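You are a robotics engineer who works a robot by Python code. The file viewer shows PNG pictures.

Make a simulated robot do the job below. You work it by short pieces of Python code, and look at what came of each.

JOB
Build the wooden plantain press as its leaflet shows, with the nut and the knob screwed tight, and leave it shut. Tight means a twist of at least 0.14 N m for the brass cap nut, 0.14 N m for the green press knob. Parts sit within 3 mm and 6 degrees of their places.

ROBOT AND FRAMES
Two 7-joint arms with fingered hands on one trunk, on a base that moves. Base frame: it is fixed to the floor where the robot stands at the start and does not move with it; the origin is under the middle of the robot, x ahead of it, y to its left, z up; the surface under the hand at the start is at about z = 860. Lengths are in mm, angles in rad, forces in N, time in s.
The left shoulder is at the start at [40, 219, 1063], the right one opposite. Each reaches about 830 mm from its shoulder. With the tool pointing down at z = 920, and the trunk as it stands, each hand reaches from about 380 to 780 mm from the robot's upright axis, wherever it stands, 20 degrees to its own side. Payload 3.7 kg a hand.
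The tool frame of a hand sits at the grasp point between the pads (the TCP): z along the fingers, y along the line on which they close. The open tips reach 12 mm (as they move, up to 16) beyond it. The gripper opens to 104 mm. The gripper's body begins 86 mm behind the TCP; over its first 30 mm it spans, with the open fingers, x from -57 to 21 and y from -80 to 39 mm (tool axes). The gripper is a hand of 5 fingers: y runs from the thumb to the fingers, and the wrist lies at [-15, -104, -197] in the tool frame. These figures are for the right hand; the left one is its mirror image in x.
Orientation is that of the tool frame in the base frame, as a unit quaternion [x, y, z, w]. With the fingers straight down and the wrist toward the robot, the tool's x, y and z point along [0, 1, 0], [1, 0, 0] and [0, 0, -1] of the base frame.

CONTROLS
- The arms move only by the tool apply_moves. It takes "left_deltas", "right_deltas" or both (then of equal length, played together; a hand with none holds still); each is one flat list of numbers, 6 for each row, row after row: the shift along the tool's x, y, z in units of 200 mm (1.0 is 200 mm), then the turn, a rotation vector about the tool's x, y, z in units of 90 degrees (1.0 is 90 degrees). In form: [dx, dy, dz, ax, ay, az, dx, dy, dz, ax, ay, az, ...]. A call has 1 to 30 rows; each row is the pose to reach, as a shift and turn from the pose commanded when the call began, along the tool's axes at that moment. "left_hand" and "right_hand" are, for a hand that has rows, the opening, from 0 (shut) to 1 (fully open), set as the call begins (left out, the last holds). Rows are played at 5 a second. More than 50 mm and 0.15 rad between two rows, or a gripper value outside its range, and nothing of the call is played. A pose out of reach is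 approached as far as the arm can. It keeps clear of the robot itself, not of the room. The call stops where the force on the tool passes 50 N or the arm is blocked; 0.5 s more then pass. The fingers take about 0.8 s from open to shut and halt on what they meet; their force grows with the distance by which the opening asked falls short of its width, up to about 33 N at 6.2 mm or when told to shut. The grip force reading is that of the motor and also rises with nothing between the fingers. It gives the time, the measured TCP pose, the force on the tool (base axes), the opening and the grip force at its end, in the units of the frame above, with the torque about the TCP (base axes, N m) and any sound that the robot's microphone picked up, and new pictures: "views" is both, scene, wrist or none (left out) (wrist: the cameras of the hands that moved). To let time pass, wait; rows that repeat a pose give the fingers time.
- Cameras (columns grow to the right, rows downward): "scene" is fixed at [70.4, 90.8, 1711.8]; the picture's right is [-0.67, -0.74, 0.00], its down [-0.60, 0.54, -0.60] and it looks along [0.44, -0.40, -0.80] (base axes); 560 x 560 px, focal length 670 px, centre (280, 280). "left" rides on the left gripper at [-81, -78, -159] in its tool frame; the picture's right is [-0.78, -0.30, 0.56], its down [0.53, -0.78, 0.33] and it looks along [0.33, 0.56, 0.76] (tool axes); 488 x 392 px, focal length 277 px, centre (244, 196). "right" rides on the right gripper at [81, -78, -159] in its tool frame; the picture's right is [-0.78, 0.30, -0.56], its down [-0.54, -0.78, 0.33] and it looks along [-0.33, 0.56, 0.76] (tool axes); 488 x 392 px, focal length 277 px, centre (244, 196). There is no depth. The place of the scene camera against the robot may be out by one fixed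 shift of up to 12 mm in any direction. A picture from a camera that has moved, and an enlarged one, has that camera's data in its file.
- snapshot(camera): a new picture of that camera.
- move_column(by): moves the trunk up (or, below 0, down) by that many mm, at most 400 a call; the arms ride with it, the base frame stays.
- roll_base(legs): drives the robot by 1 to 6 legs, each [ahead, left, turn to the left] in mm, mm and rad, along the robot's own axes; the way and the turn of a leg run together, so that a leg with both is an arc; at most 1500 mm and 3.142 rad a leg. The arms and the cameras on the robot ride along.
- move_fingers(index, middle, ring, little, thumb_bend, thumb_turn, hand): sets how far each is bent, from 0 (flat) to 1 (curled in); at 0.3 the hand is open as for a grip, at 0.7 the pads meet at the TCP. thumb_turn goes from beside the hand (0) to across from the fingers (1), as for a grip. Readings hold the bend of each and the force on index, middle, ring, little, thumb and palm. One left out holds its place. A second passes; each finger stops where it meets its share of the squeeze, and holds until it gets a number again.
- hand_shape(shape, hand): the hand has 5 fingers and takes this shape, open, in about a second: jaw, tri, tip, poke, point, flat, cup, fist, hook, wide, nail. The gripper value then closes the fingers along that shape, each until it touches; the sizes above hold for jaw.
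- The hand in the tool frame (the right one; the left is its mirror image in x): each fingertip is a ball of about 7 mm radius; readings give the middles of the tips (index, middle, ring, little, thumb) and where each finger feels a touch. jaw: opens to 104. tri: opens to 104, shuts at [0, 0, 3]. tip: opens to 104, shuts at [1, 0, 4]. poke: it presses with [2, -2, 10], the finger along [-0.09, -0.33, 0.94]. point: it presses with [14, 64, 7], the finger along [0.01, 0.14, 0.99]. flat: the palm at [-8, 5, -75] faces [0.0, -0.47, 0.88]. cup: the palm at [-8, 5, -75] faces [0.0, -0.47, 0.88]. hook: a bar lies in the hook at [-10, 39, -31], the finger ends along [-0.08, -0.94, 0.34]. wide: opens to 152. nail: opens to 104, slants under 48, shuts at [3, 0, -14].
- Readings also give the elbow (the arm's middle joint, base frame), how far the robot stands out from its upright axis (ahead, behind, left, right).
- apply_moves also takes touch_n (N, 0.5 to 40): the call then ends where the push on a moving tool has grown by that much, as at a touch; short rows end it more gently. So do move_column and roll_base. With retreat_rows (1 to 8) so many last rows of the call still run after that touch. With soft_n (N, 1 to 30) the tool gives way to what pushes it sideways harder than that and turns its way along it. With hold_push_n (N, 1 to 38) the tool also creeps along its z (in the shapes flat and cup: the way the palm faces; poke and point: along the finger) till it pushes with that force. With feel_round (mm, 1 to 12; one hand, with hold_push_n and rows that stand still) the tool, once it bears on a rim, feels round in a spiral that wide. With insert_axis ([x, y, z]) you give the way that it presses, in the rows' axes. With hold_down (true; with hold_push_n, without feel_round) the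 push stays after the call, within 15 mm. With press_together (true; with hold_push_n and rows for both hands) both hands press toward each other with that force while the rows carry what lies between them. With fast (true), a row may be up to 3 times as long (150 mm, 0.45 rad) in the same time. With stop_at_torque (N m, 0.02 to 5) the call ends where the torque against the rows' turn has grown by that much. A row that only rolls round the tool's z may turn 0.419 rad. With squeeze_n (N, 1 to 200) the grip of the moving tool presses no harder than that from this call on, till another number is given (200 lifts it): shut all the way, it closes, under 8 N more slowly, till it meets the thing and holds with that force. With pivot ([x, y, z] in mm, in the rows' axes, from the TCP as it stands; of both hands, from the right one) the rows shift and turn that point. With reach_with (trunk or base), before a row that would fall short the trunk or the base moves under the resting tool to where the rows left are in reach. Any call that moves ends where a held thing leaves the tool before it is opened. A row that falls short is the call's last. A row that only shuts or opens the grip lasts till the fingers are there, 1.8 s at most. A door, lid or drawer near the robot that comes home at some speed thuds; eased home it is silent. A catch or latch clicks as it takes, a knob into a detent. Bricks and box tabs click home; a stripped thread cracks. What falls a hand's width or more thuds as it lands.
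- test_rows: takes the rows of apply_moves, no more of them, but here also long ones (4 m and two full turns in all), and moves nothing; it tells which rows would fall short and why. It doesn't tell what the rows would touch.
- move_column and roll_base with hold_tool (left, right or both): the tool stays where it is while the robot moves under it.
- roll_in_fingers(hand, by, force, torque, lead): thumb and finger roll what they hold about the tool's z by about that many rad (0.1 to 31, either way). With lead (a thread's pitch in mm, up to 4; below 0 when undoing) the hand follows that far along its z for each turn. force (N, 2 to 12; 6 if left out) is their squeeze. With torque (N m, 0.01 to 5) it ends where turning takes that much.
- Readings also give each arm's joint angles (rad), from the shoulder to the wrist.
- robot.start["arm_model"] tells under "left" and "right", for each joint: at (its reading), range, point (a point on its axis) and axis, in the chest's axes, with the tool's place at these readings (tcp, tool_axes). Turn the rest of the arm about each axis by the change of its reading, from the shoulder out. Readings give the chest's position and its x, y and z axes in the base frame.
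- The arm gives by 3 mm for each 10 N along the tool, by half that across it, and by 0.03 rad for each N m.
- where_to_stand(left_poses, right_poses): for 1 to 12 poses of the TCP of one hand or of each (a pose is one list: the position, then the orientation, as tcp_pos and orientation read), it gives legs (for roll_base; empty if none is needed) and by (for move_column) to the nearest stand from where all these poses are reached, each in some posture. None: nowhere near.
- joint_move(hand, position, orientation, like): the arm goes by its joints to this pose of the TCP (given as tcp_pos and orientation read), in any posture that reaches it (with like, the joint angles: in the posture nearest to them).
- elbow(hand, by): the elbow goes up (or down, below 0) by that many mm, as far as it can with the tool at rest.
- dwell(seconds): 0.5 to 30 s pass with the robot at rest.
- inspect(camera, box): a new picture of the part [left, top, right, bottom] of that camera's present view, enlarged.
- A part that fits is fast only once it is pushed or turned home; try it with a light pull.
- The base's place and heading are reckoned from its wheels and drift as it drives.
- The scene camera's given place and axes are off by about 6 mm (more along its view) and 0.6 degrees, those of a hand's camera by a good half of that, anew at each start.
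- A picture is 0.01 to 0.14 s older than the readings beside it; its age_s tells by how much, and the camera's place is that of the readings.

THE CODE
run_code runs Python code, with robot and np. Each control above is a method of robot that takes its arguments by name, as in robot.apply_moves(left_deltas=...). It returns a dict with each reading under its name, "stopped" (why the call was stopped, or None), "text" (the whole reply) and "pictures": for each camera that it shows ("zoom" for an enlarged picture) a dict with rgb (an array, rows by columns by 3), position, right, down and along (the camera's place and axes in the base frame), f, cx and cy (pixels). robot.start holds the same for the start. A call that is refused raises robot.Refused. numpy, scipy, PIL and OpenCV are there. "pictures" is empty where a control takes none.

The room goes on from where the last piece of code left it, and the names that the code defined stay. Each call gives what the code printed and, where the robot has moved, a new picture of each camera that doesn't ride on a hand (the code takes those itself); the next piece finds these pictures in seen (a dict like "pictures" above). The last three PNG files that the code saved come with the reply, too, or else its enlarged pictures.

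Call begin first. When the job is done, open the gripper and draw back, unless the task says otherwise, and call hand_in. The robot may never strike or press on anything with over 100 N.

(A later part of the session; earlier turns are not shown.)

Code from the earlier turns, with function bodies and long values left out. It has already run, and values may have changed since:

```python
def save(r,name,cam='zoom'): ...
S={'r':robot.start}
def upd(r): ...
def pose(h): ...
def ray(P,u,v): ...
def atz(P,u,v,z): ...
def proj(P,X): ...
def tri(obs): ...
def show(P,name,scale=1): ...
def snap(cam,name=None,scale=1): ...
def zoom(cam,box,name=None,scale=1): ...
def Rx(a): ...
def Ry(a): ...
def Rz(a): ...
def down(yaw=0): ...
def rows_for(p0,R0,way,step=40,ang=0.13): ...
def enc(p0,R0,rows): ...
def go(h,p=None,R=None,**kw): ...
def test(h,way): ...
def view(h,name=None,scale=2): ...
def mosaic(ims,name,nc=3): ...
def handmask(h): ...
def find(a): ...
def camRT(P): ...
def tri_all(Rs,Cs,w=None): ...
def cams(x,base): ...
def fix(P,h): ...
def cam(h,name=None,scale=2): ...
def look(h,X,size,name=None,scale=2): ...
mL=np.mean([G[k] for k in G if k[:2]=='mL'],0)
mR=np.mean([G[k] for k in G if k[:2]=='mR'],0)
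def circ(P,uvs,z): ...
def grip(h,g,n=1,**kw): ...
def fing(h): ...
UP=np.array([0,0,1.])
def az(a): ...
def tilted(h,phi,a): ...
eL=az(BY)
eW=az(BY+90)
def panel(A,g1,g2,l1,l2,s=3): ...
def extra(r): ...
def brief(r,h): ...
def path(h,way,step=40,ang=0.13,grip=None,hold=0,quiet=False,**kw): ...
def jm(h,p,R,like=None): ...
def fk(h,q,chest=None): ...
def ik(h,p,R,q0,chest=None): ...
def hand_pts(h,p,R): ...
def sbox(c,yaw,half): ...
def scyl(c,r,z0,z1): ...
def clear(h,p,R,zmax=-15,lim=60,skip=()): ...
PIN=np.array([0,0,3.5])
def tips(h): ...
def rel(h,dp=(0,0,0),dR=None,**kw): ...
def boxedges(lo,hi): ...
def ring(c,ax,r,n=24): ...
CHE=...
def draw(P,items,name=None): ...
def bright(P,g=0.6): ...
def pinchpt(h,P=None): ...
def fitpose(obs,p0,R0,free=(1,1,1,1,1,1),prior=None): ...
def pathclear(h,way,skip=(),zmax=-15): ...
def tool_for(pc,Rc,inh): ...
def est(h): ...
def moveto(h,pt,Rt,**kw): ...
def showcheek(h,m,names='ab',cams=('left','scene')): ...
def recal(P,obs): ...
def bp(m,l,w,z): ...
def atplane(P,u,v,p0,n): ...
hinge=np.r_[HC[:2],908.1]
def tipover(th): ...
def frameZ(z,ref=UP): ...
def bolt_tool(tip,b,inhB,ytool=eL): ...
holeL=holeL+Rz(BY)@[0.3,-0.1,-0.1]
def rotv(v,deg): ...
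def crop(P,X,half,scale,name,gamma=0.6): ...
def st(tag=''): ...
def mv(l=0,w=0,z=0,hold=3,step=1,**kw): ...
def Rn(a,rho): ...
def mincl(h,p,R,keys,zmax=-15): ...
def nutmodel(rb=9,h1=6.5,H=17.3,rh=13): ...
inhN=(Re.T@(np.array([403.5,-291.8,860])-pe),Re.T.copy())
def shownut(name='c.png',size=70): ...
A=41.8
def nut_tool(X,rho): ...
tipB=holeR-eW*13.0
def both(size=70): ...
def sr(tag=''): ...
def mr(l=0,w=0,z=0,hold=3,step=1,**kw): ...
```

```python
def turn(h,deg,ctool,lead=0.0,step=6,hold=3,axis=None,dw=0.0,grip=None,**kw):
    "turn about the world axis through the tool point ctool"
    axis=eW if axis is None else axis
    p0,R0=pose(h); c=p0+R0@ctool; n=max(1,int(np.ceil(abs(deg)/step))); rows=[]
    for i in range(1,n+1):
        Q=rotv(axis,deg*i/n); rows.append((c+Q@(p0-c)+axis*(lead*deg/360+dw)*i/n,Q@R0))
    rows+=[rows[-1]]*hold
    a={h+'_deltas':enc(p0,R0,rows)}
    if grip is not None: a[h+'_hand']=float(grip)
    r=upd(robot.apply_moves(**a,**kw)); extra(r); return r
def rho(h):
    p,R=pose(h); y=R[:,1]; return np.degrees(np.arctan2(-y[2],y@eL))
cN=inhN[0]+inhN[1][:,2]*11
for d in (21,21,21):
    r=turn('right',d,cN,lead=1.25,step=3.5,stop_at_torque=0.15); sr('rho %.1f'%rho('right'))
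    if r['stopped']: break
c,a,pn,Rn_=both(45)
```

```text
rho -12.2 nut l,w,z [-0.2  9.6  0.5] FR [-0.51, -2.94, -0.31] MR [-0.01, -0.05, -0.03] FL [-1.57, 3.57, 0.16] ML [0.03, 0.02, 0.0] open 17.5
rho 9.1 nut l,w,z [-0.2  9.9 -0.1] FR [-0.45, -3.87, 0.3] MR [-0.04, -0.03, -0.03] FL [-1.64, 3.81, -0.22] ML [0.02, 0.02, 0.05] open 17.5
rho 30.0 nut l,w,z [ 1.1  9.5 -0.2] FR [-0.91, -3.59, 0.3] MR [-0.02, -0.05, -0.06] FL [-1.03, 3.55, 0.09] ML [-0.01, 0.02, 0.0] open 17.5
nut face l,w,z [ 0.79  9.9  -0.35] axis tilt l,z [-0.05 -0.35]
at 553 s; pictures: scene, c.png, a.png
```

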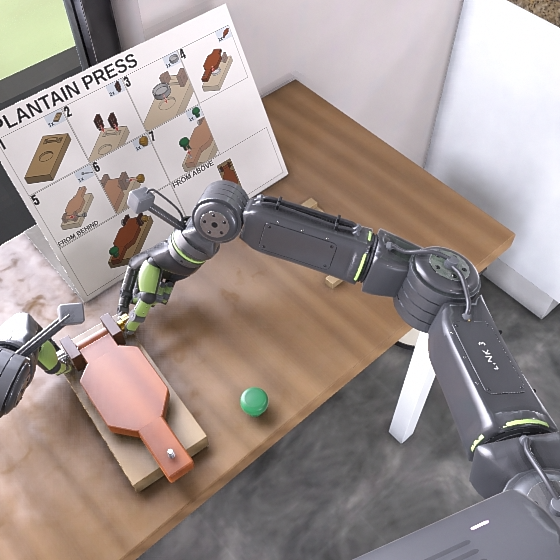

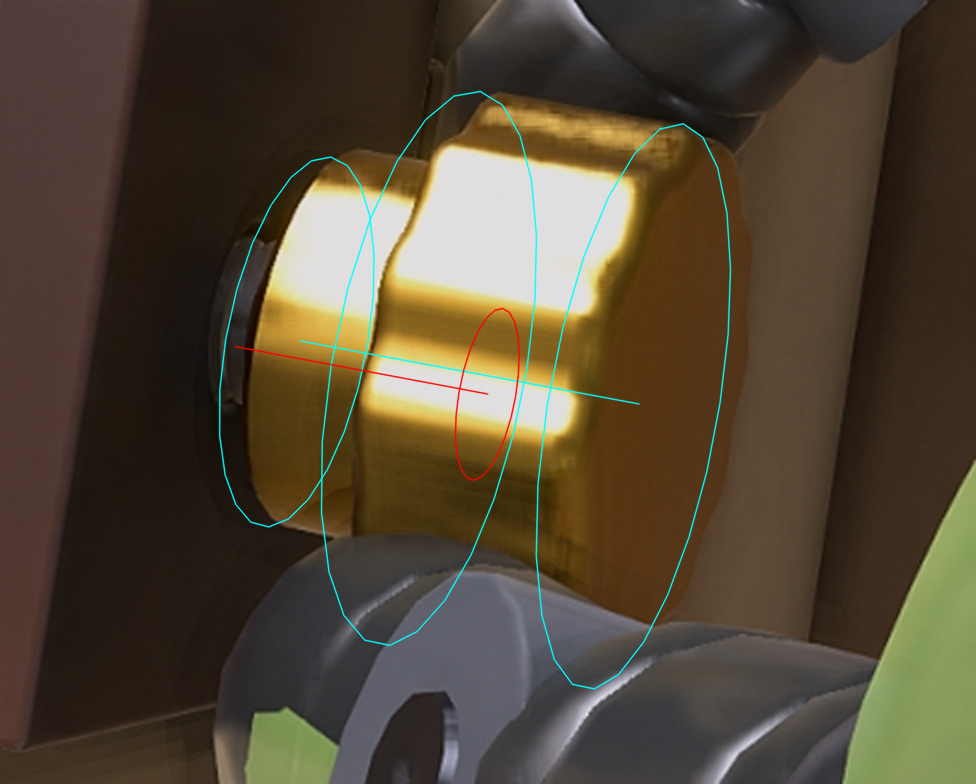

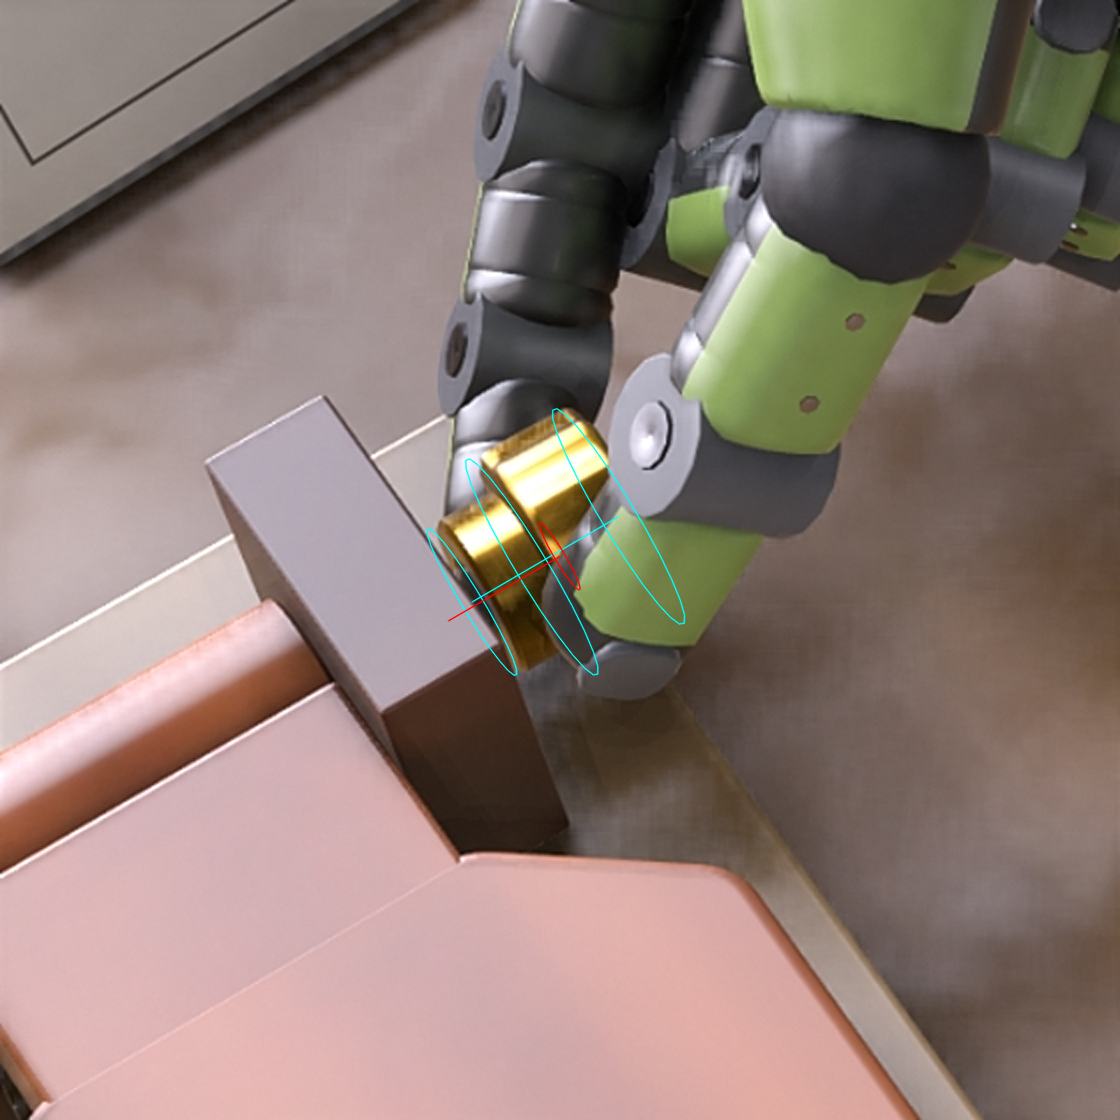

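```python
pL,RL=pose('left'); print('rhoL',rho('left'))
cL=np.array([0,-0.5,3.3])
wayL=[]
for d in (-24,0,24):
    Q=rotv(eW,d); c_=pL+RL@cL; wayL.append((c_+Q@(pL-c_),Q@RL)); clear('left',*wayL[-1])
test('left',wayL)
r=turn('left',-22,cL,step=3.5,stop_at_torque=0.15); st('rhoL %.1f'%rho('left')); sr()
for i in range(8):
    r=mr(0,-1.0,0)
    if r['right_mean force'][1]>1.5: break
c,a,pn,Rn_=both(45)
```

```text
rhoL 0.4802314601695132
  clear {'table': (47, [-6, -44, -16]), 'base': (18, [-6, -44, -16]), 'block': (41, [10, -30, -16]), 'chL': (15, [6, -26, -16]), 'cup': (39, [6, -44, -16]), 'lever': (3, [12, -40, -22]), 'lever2': (20, [14, -36, -22])}
  clear {'table': (55, [-54, 6, -20]), 'base': (36, [-8, 36, -16]), 'block': (46, [6, -26, -16]), 'chL': (12, [8, -28, -16]), 'cup': (51, [6, -44, -16]), 'lever': (14, [6, -44, -16]), 'lever2': (26, [10, -30, -16])}
  clear {'table': (48, [-6, 38, -16]), 'base': (21, [-8, 36, -16]), 'block': (43, [12, 32, -16]), 'chL': (16, [8, -28, -16]), 'lever': (33, [0, -44, -16]), 'lever2': (32, [10, -30, -16])}
every row is in reach
left fingertips at the last pose, as now bent (base frame): [[630.0, 14.0, 902.0], [640.0, 41.0, 961.0], [639.0, 58.0, 963.0], [641.0, 71.0, 965.0], [603.0, 17.0, 916.0]]
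rhoL -21.3 pinch l,w,z [1.5 9.1 1.5] FL [-2.19, 3.66, -0.15] M [0.01, 0.02, -0.03] FR [-0.69, -4.17, 0.66] open 16.4
 nut l,w,z [ 1.1  9.9 -0.2] FR [-0.69, -4.17, 0.66] MR [-0.02, -0.02, -0.02] FL [-2.19, 3.66, -0.15] ML [0.01, 0.02, -0.03] open 17.5
mr (0, -1.0, 0) nut l,w,z [1.  9.3 0.2] FR [0.1, -1.31, -0.93] MR [-0.03, -0.02, -0.02] FL [-1.71, 2.89, 0.09] ML [0.0, 0.02, 0.0] open 17.5
mr (0, -1.0, 0) nut l,w,z [-0.4  8.8  1.2] FR [0.5, -0.99, -0.67] MR [-0.05, -0.03, -0.01] FL [-0.81, 2.06, -0.39] ML [-0.02, -0.01, 0.01] open 17.5
mr (0, -1.0, 0) nut l,w,z [-1.2  7.9 -0.2] FR [0.67, -0.33, 0.12] MR [-0.01, -0.05, -0.03] FL [-0.14, 0.96, -0.16] ML [0.0, 0.02, -0.01] open 17.4
mr (0, -1.0, 0) nut l,w,z [-1.3  7.8 -0.2] FR [2.83, 1.09, 0.35] MR [0.03, -0.05, -0.01] FL [-0.42, 0.5, 0.08] ML [-0.01, 0.05, -0.01] open 17.4
mr (0, -1.0, 0) nut l,w,z [ 1.4  7.6 -0.3] FR [2.32, 1.96, 0.28] MR [-0.02, -0.03, -0.03] FL [-0.14, -1.19, 0.55] ML [0.0, 0.01, -0.04] open 17.4
nut face l,w,z [ 0.32  6.95 -0.19] axis tilt l,z [-0.16 -0.12]
at 561 s; pictures: scene, c.png, a.png
```

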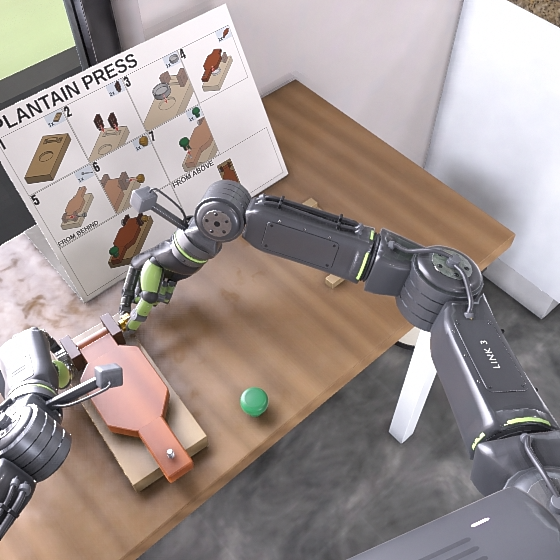

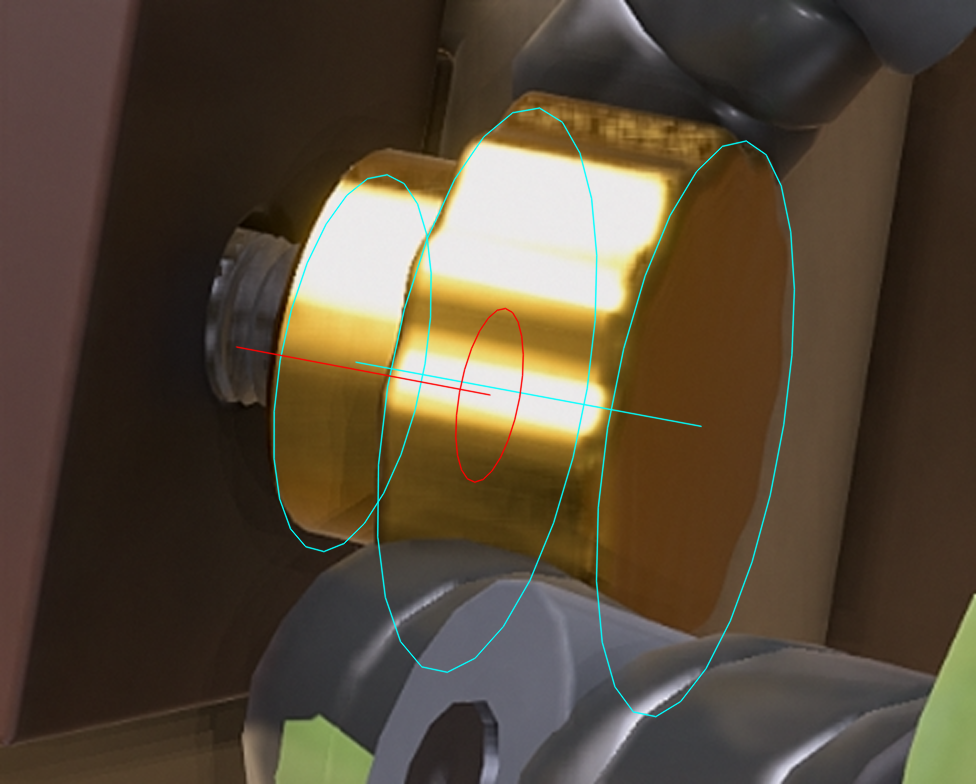

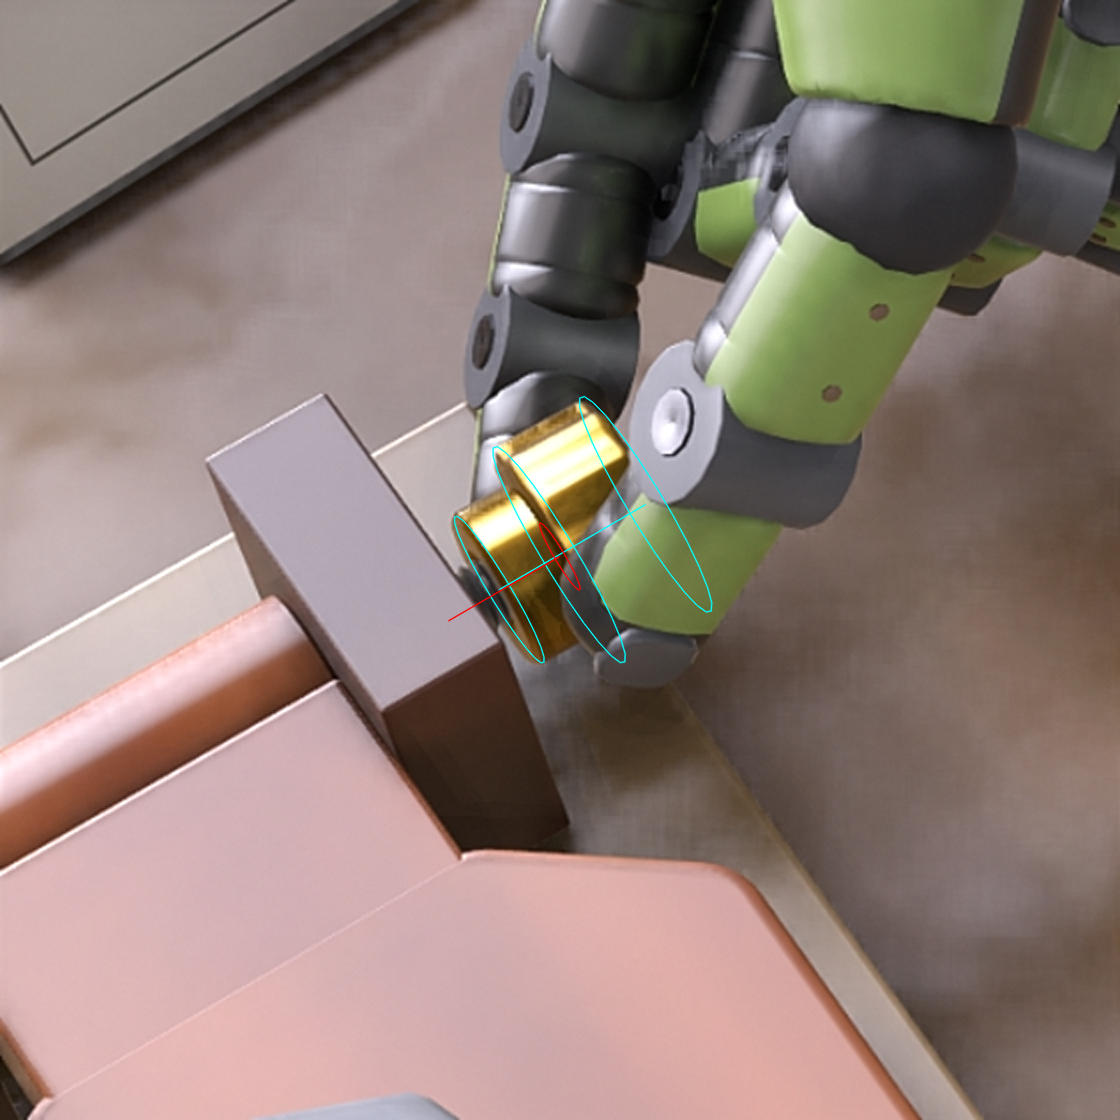

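```python
mr(0.9,0,0)
for i in range(4):
    r=mr(0,-0.9,0)
    if r['left_mean force'][1]<-3: break
c,a,pn,Rn_=both(45)
```

```text
mr (0.9, 0, 0) nut l,w,z [ 1.8  7.7 -0.2] FR [0.82, 2.37, 0.56] MR [0.03, -0.01, 0.0] FL [-0.2, -2.17, 0.03] ML [-0.01, -0.02, -0.02] open 17.7
mr (0, -0.9, 0) nut l,w,z [1.7 7.3 0.1] FR [1.41, 3.13, -0.34] MR [0.01, -0.02, -0.02] FL [-0.31, -2.68, -0.16] ML [-0.03, 0.01, -0.05] open 17.4
mr (0, -0.9, 0) nut l,w,z [2.  7.1 0. ] FR [1.41, 4.22, 0.39] MR [0.02, 0.0, 0.0] FL [-0.39, -3.35, -0.53] ML [0.02, 0.03, 0.0] open 17.4
nut face l,w,z [ 1.26  7.42 -0.16] axis tilt l,z [-0.21 -0.15]
at 564 s; pictures: scene, c.png, a.png
```

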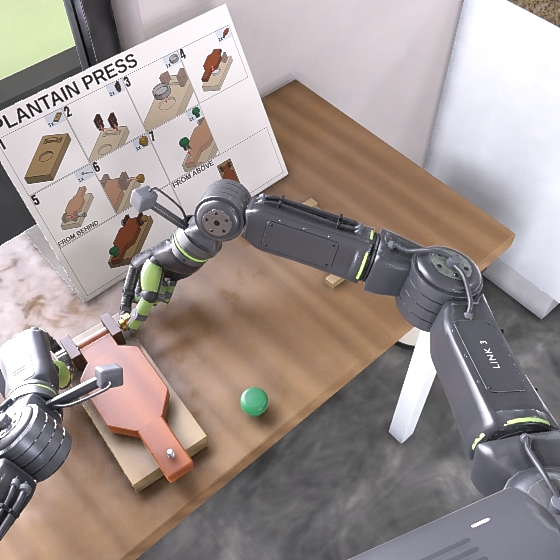

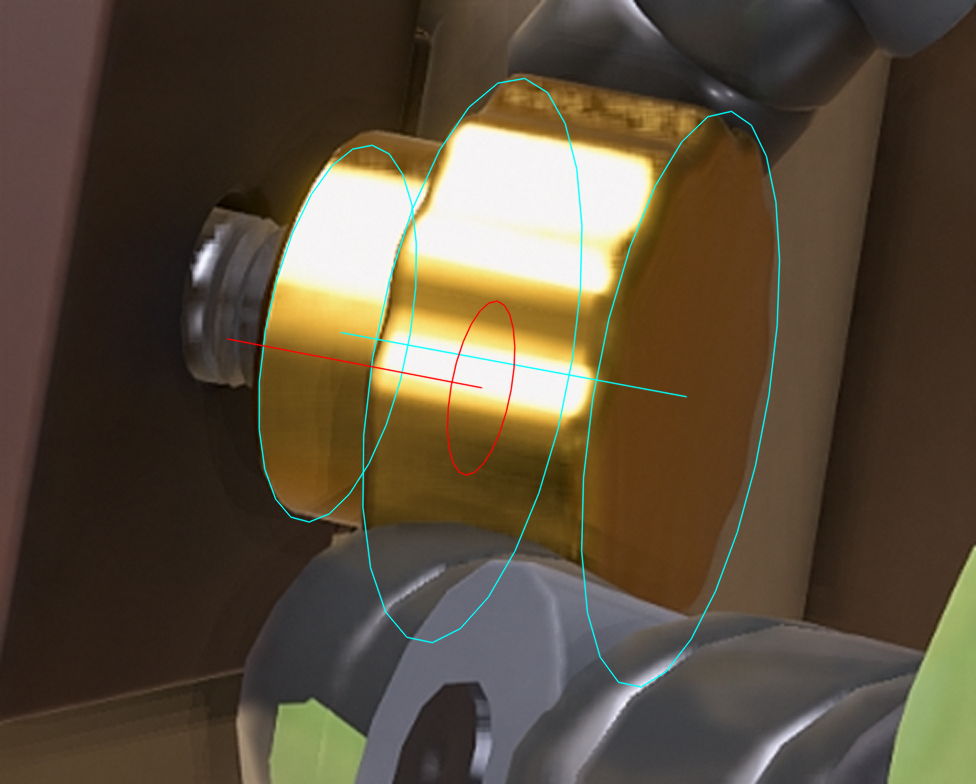

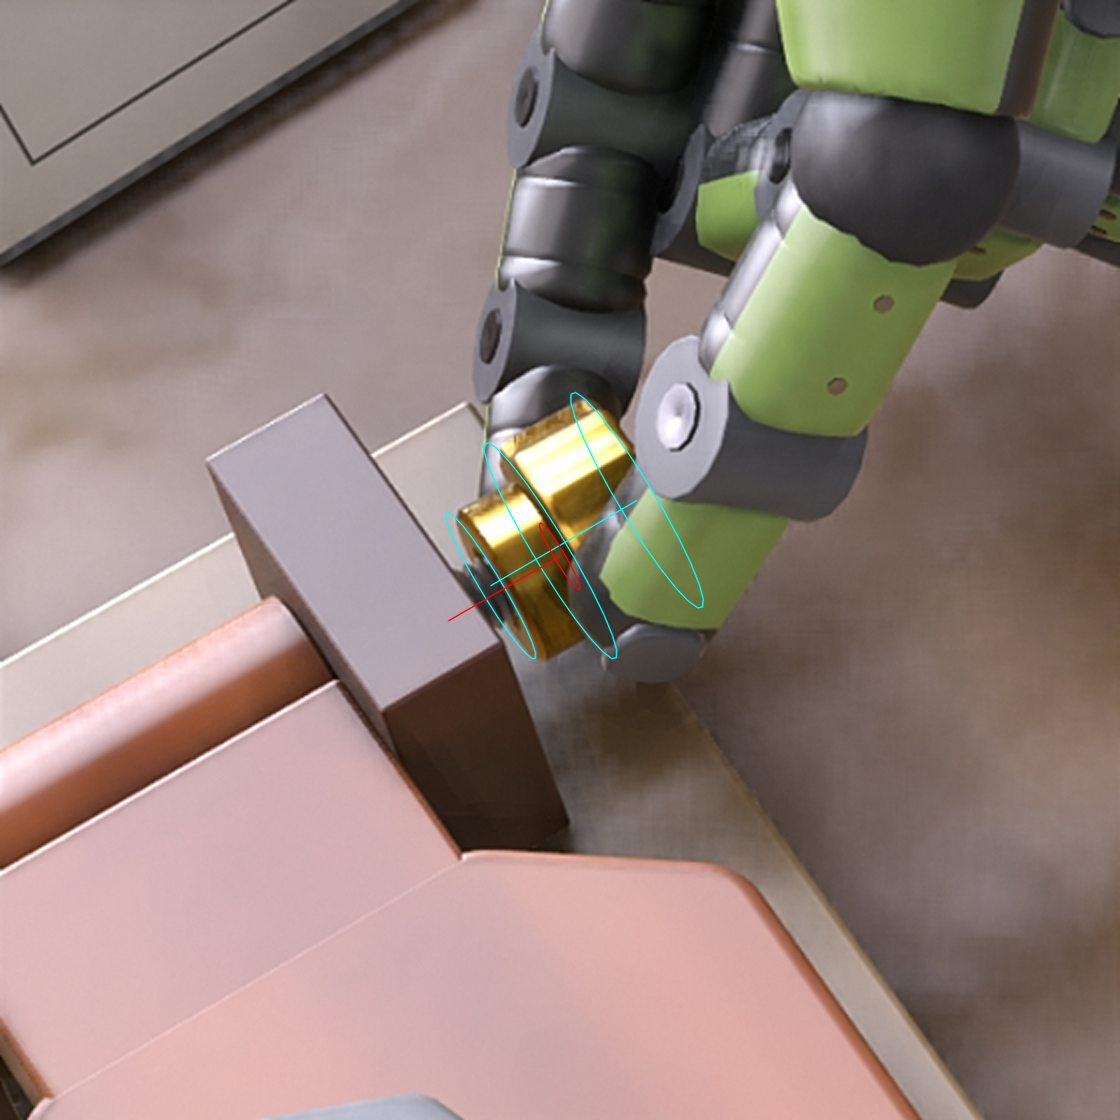

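```python
mr(-0.3,3.2,0)
NT={'deg':85.0,'w':7.4}
def nutpinch(): return tipB+eW*(NT['w']+ (NT['deg']-85)/360*1.25-12.0)+eL*0.6
def back(r0=-28,g=0.31):
    p0,R0=pose('right'); c0=p0+R0@PIN; a0=rho('right'); n=int(np.ceil(abs(r0-a0)/8)); X=nutpinch()
    rows=[(p0,R0)]*3
    for i in range(1,n+1):
        R=Rn(A,a0+(r0-a0)*i/n); rows.append((c0+(X-c0)*min(1,2*i/n)-R@PIN,R))
    rows+=[rows[-1]]*2
    r=upd(robot.apply_moves(right_deltas=enc(p0,R0,rows),right_hand=g,squeeze_n=200)); extra(r)
    p,R=pose('right'); e=X-(p+R@PIN)
    if np.linalg.norm(e)>1.6:
        r=upd(robot.apply_moves(right_deltas=enc(p,R,[(p+0.6*e,R)]*2)))
    return r
def closeR(g=0.17):
    r=upd(robot.apply_moves(right_deltas=[0.]*24,right_hand=g)); extra(r); return r
def brf(tag):
    r=S['r']; p,R=pose('right'); e=p+R@PIN-nutpinch()
    print(tag,'t',r['time'],'tot %.0f rho %.0f'%(NT['deg'],rho('right')),'e',np.round([e@eL,e@eW,e[2]],1),'ff',r['right_finger forces'][0],r['right_finger forces'][4],'FR',np.round(r['right_mean force'],1),'FL',np.round(r['left_mean force'],1),'TR %.2f TL %.2f'%(np.array(r['right_moment'])@eW,np.array(r['left_moment'])@eW))
def fwd(r1=28,tq=0.11,step=3.5):
    a0=rho('right'); r=turn('right',r1-a0,PIN,lead=1.25,step=step,hold=2,stop_at_torque=tq); NT['deg']+=rho('right')-a0; return r
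back(); brf('back')
r=turn('left',21,cL,step=5); st('rhoL %.1f'%rho('left'))
c=look('right',tipB,60,'c0.png')
closeR(); brf('closed')
fwd(); brf('fwd')
c=look('right',tipB,60,'c.png'); a=look('scene',tipB,115,'a.png')
```

```text
mr (-0.3, 3.2, 0) nut l,w,z [-0.   7.6  0.6] FR [1.58, 1.96, 0.94] MR [0.02, 0.07, -0.02] FL [-0.64, -2.78, -0.12] ML [-0.02, -0.02, -0.04] open 17.3
back t 569.0 tot 85 rho -28 e [ 0.2 -0.5  1.1] ff 0.0 3.8 FR [-1.   0.3  2.7] FL [0.4 0.5 0.4] TR 0.10 TL -0.00
rhoL -0.6 pinch l,w,z [0.9 8.7 1.3] FL [0.21, -0.25, -0.2] M [-0.01, 0.05, 0.03] FR [-0.65, 0.72, 5.14] open 16.3
closed t 572.7 tot 85 rho -28 e [ 0.5  0.2 -1.8] ff 12.4 9.8 FR [1.2 0.5 2.2] FL [-0.2 -0.2  0. ] TR -0.04 TL 0.01
fwd t 576.8 tot 141 rho 28 e [ 0.2 -0.6 -2.5] ff 3.1 2.3 FR [-0.1 -0.4 -0.4] FL [-0.1  0.4  0.2] TR -0.06 TL 0.03
at 577 s; pictures: scene, c0.png, c.png, a.png
```

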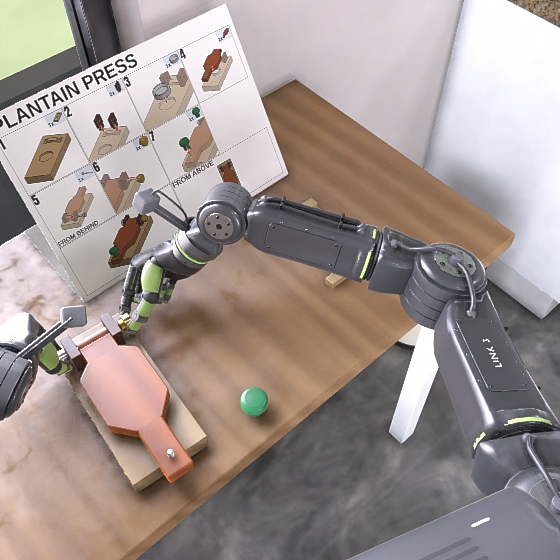

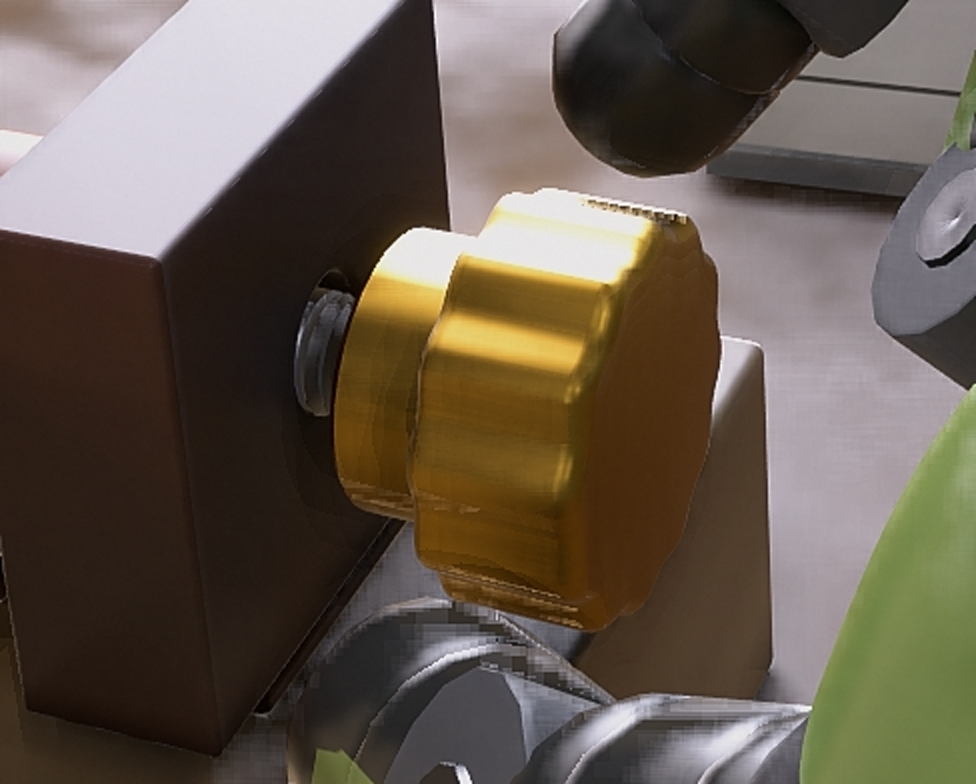

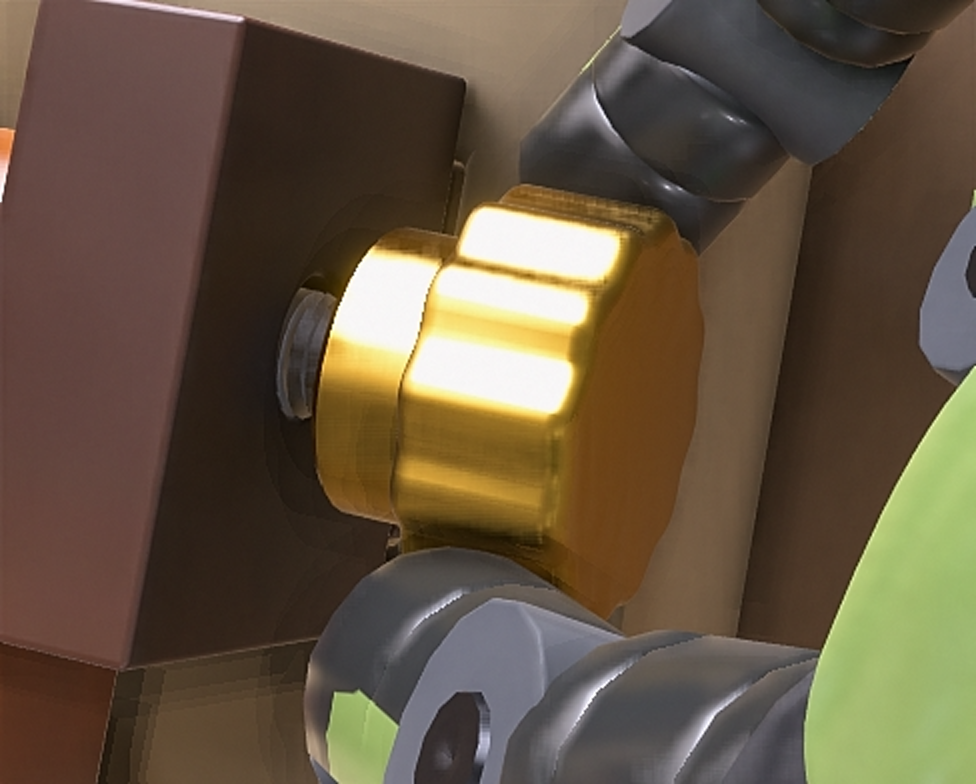

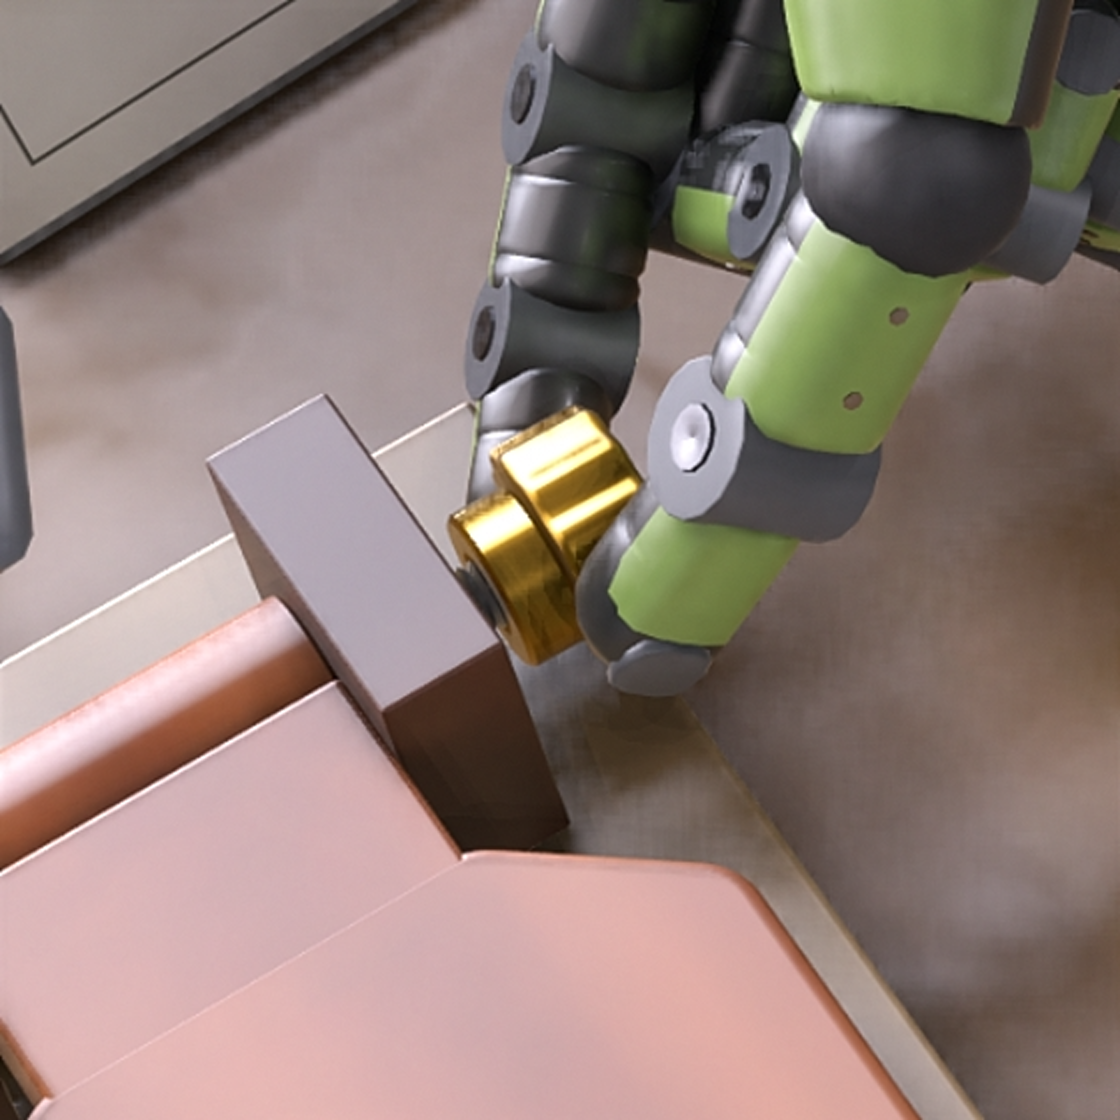

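```python
a_prev=a
def strokes(n,r0=-21,r1=28,g=0.135,tq=0.11):
    for i in range(n):
        back(r0); f=np.linalg.norm(S['r']['right_mean force'])
        if f>2.5: brf('  back')
        closeR(g); ff=S['r']['right_finger forces']
        r=fwd(r1,tq); brf('s%d ff0 %.0f'%(i,ff[0]))
        if r['stopped']: return False
    return True
strokes(6)
c=look('right',tipB,60,'c.png'); a=look('scene',tipB,115,'a.png')
```

```text
!! stopped in row 9 (right hand): the torque grew by the amount asked; the commanded pose is now the measured one
s0 ff0 18 t 584.4 tot 167 rho 5 e [0.4 4.1 3. ] ff 24.3 12.1 FR [ 0.3 -0.3  0. ] FL [ 0.2  0.6 -0.1] TR -0.02 TL 0.01
at 584 s; pictures: scene, c.png, a.png
```

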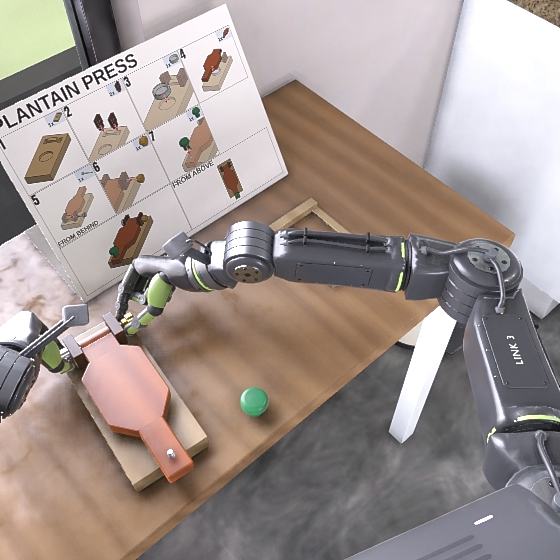

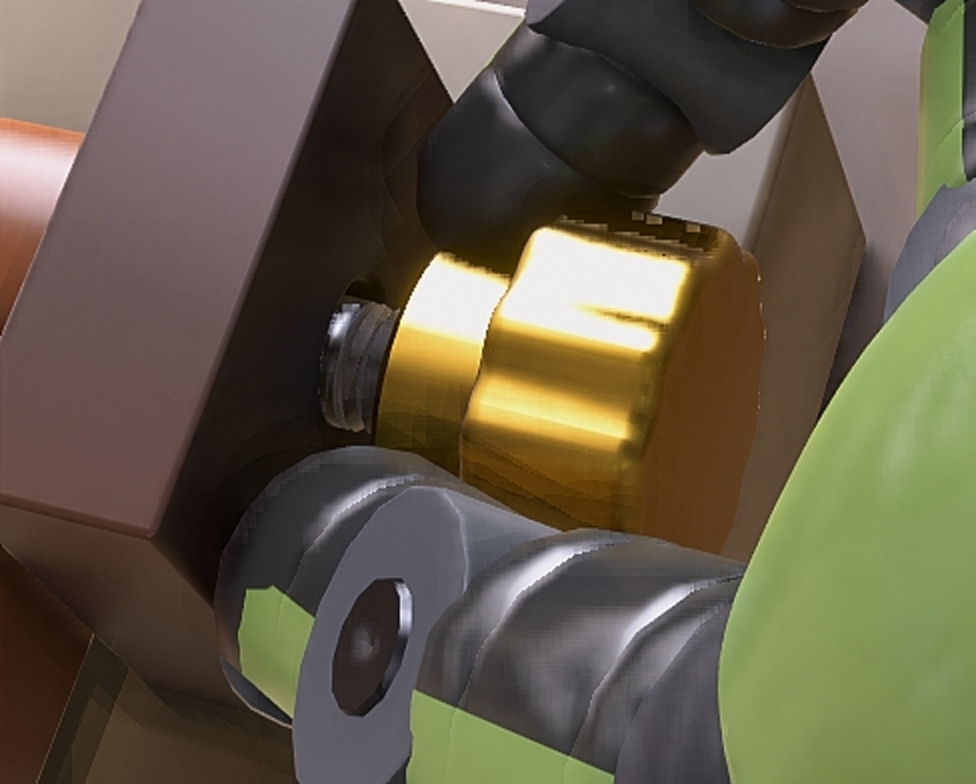

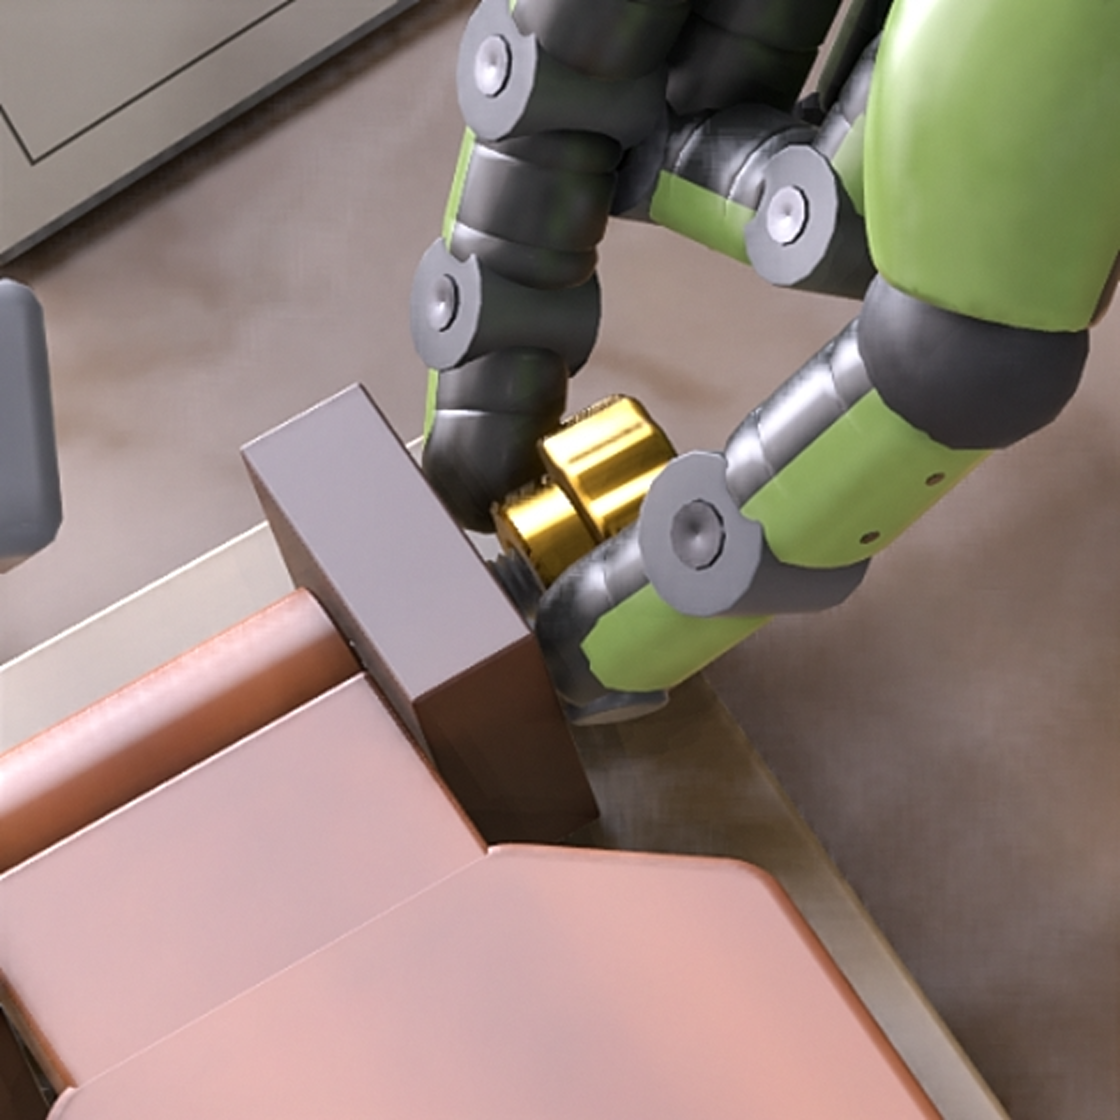

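```python
print(S['r']['text']); 
b=look('left',holeL,70,'b.png'); a=look('scene',hinge-eL*60,330,'a.png')
```

```text
time: 584.4
left_tcp_pos: [615.0, 12.7, 912.5]
left_orientation: [0.733, 0.662, -0.112, 0.11]
left_contact_force: [-0.1, -1.4, 0.4]
left_moment: [0.02, 0.01, 0.0]
left_opening: 16.3
left_finger_force: 26.2
left_shape: tip
left_bend: [0.63, 1.0, 1.0, 1.0, 0.62, 1.0]
left_finger forces: [23.4, 0.1, 0.1, 0.0, 23.4, 0.0]
left_fingertips: [[-0.3, 14.8, 4.0], [9.4, -1.9, -59.5], [25.3, -4.8, -65.3], [36.6, -4.6, -71.1], [-0.4, -14.9, 1.8]]
left_touch: [[-0.5, 11.9, 4.5], -, -, -, [0.0, -10.7, 1.8]]
left_joint angles: [1.632, 0.428, -1.564, 1.414, 1.23, -0.99, 1.103]
left_elbow: [335.1, 332.5, 1082.5]
right_tcp_pos: [607.0, -84.1, 913.4]
right_orientation: [0.681, 0.606, 0.271, -0.309]
right_contact_force: [0.2, 1.5, 1.2]
right_moment: [-0.08, -0.01, 0.0]
right_opening: 16.5
right_finger_force: 15.2
right_shape: tip
right_bend: [0.67, 1.0, 1.0, 1.0, 0.62, 1.0]
right_finger forces: [24.3, 0.1, 0.0, 0.1, 12.1, 0.1]
right_fingertips: [[1.5, 11.0, 2.9], [-9.2, -1.9, -58.9], [-24.8, -3.4, -66.3], [-36.7, -5.6, -69.8], [2.5, -16.2, 2.9]]
right_touch: [[1.7, 11.1, 4.4], -, -, -, [1.5, -16.0, 7.3]]
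right_joint angles: [1.403, 0.768, -1.389, 1.567, 1.405, -0.686, 1.21]
right_elbow: [280.0, -425.7, 1027.6]
right joints allow a turn about the tool's z of: [1.92, -1.745]
trunk travel left (down, up): [-302.0, 169.0]
robot x, y, heading: [-1.5, 0.6, -0.001]
stands out: [661.0, 397.0, 397.0, 498.0]
chest position: [3.3, -1.3, 1065.6]
chest axes: [[1.0, 0.0, -0.0026], [0.0, 1.0, 0.0007], [0.0026, -0.0007, 1.0]]
stopped in row 9 (right hand): the torque grew by the amount asked; the commanded pose is now the measured one
at 584 s; pictures: b.png, a.png
```

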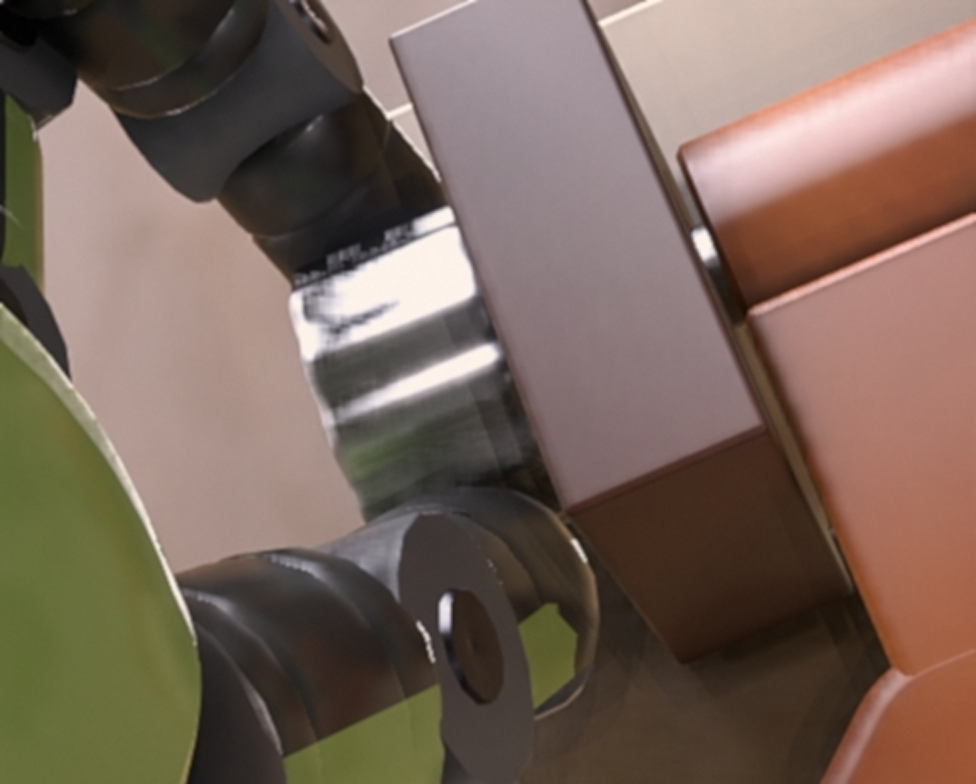

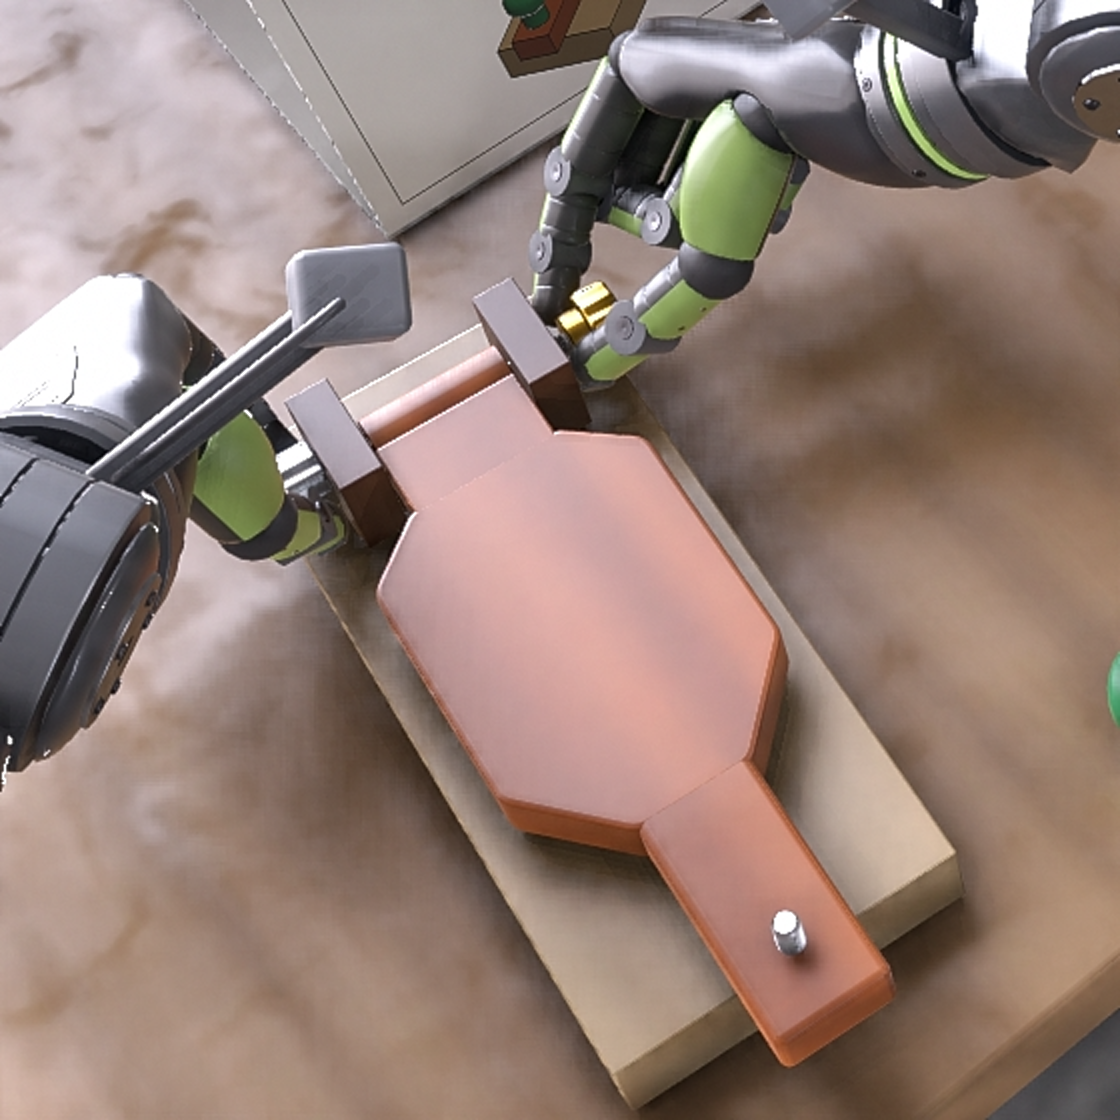

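```python
grip('right',0.33,4)
mr(0,-5,-2,step=2.5)
st()
a=look('scene',hinge,150,'a0.png')
print(np.array(CHE).reshape(-1,3).min(0),np.array(CHE).reshape(-1,3).max(0))
def cheekpts(m): return [bp(m,l,w,925.9) for l,w in ((18.7,6.8),(18.7,-6.8),(-18.7,-6.8),(-18.7,6.8))]
for m in (mL,mR): print(np.round([proj(a,X) for X in cheekpts(m)]).tolist())
c=look('right',tipB,70,'c.png')
```

```text
right tip open 35.7 ff 0.2 bend [0.56, 0.93, 0.95, 0.96, 0.55, 1.0] forces [0.0, 0.0, 0.0, 0.0, 0.1, 0.0] 
    tips [[-0.2, 24.8, 3.6], [-8.9, -5.2, -46.5], [-24.0, -6.5, -56.4], [-35.2, -8.1, -62.3], [0.7, -26.0, 2.1]] stopped None
mr (0, -5, -2) nut l,w,z [0.2 5.7 1.2] FR [-0.3, -0.36, -0.05] MR [-0.04, -0.02, 0.03] FL [-0.1, 0.08, -0.09] ML [0.01, 0.03, 0.03] open 35.7
 pinch l,w,z [1.3 5.6 1.6] FL [-0.1, 0.08, -0.09] M [0.01, 0.03, 0.03] FR [-0.3, -0.36, -0.05] open 16.3
[-17.7 -18.7  -7. ] [33.2 18.7  7. ]
[[207.0, 543.0], [302.0, 490.0], [432.0, 687.0], [336.0, 743.0]]
[[627.0, 304.0], [717.0, 253.0], [852.0, 441.0], [760.0, 494.0]]
at 587 s; pictures: scene, a0.png, c.png
```

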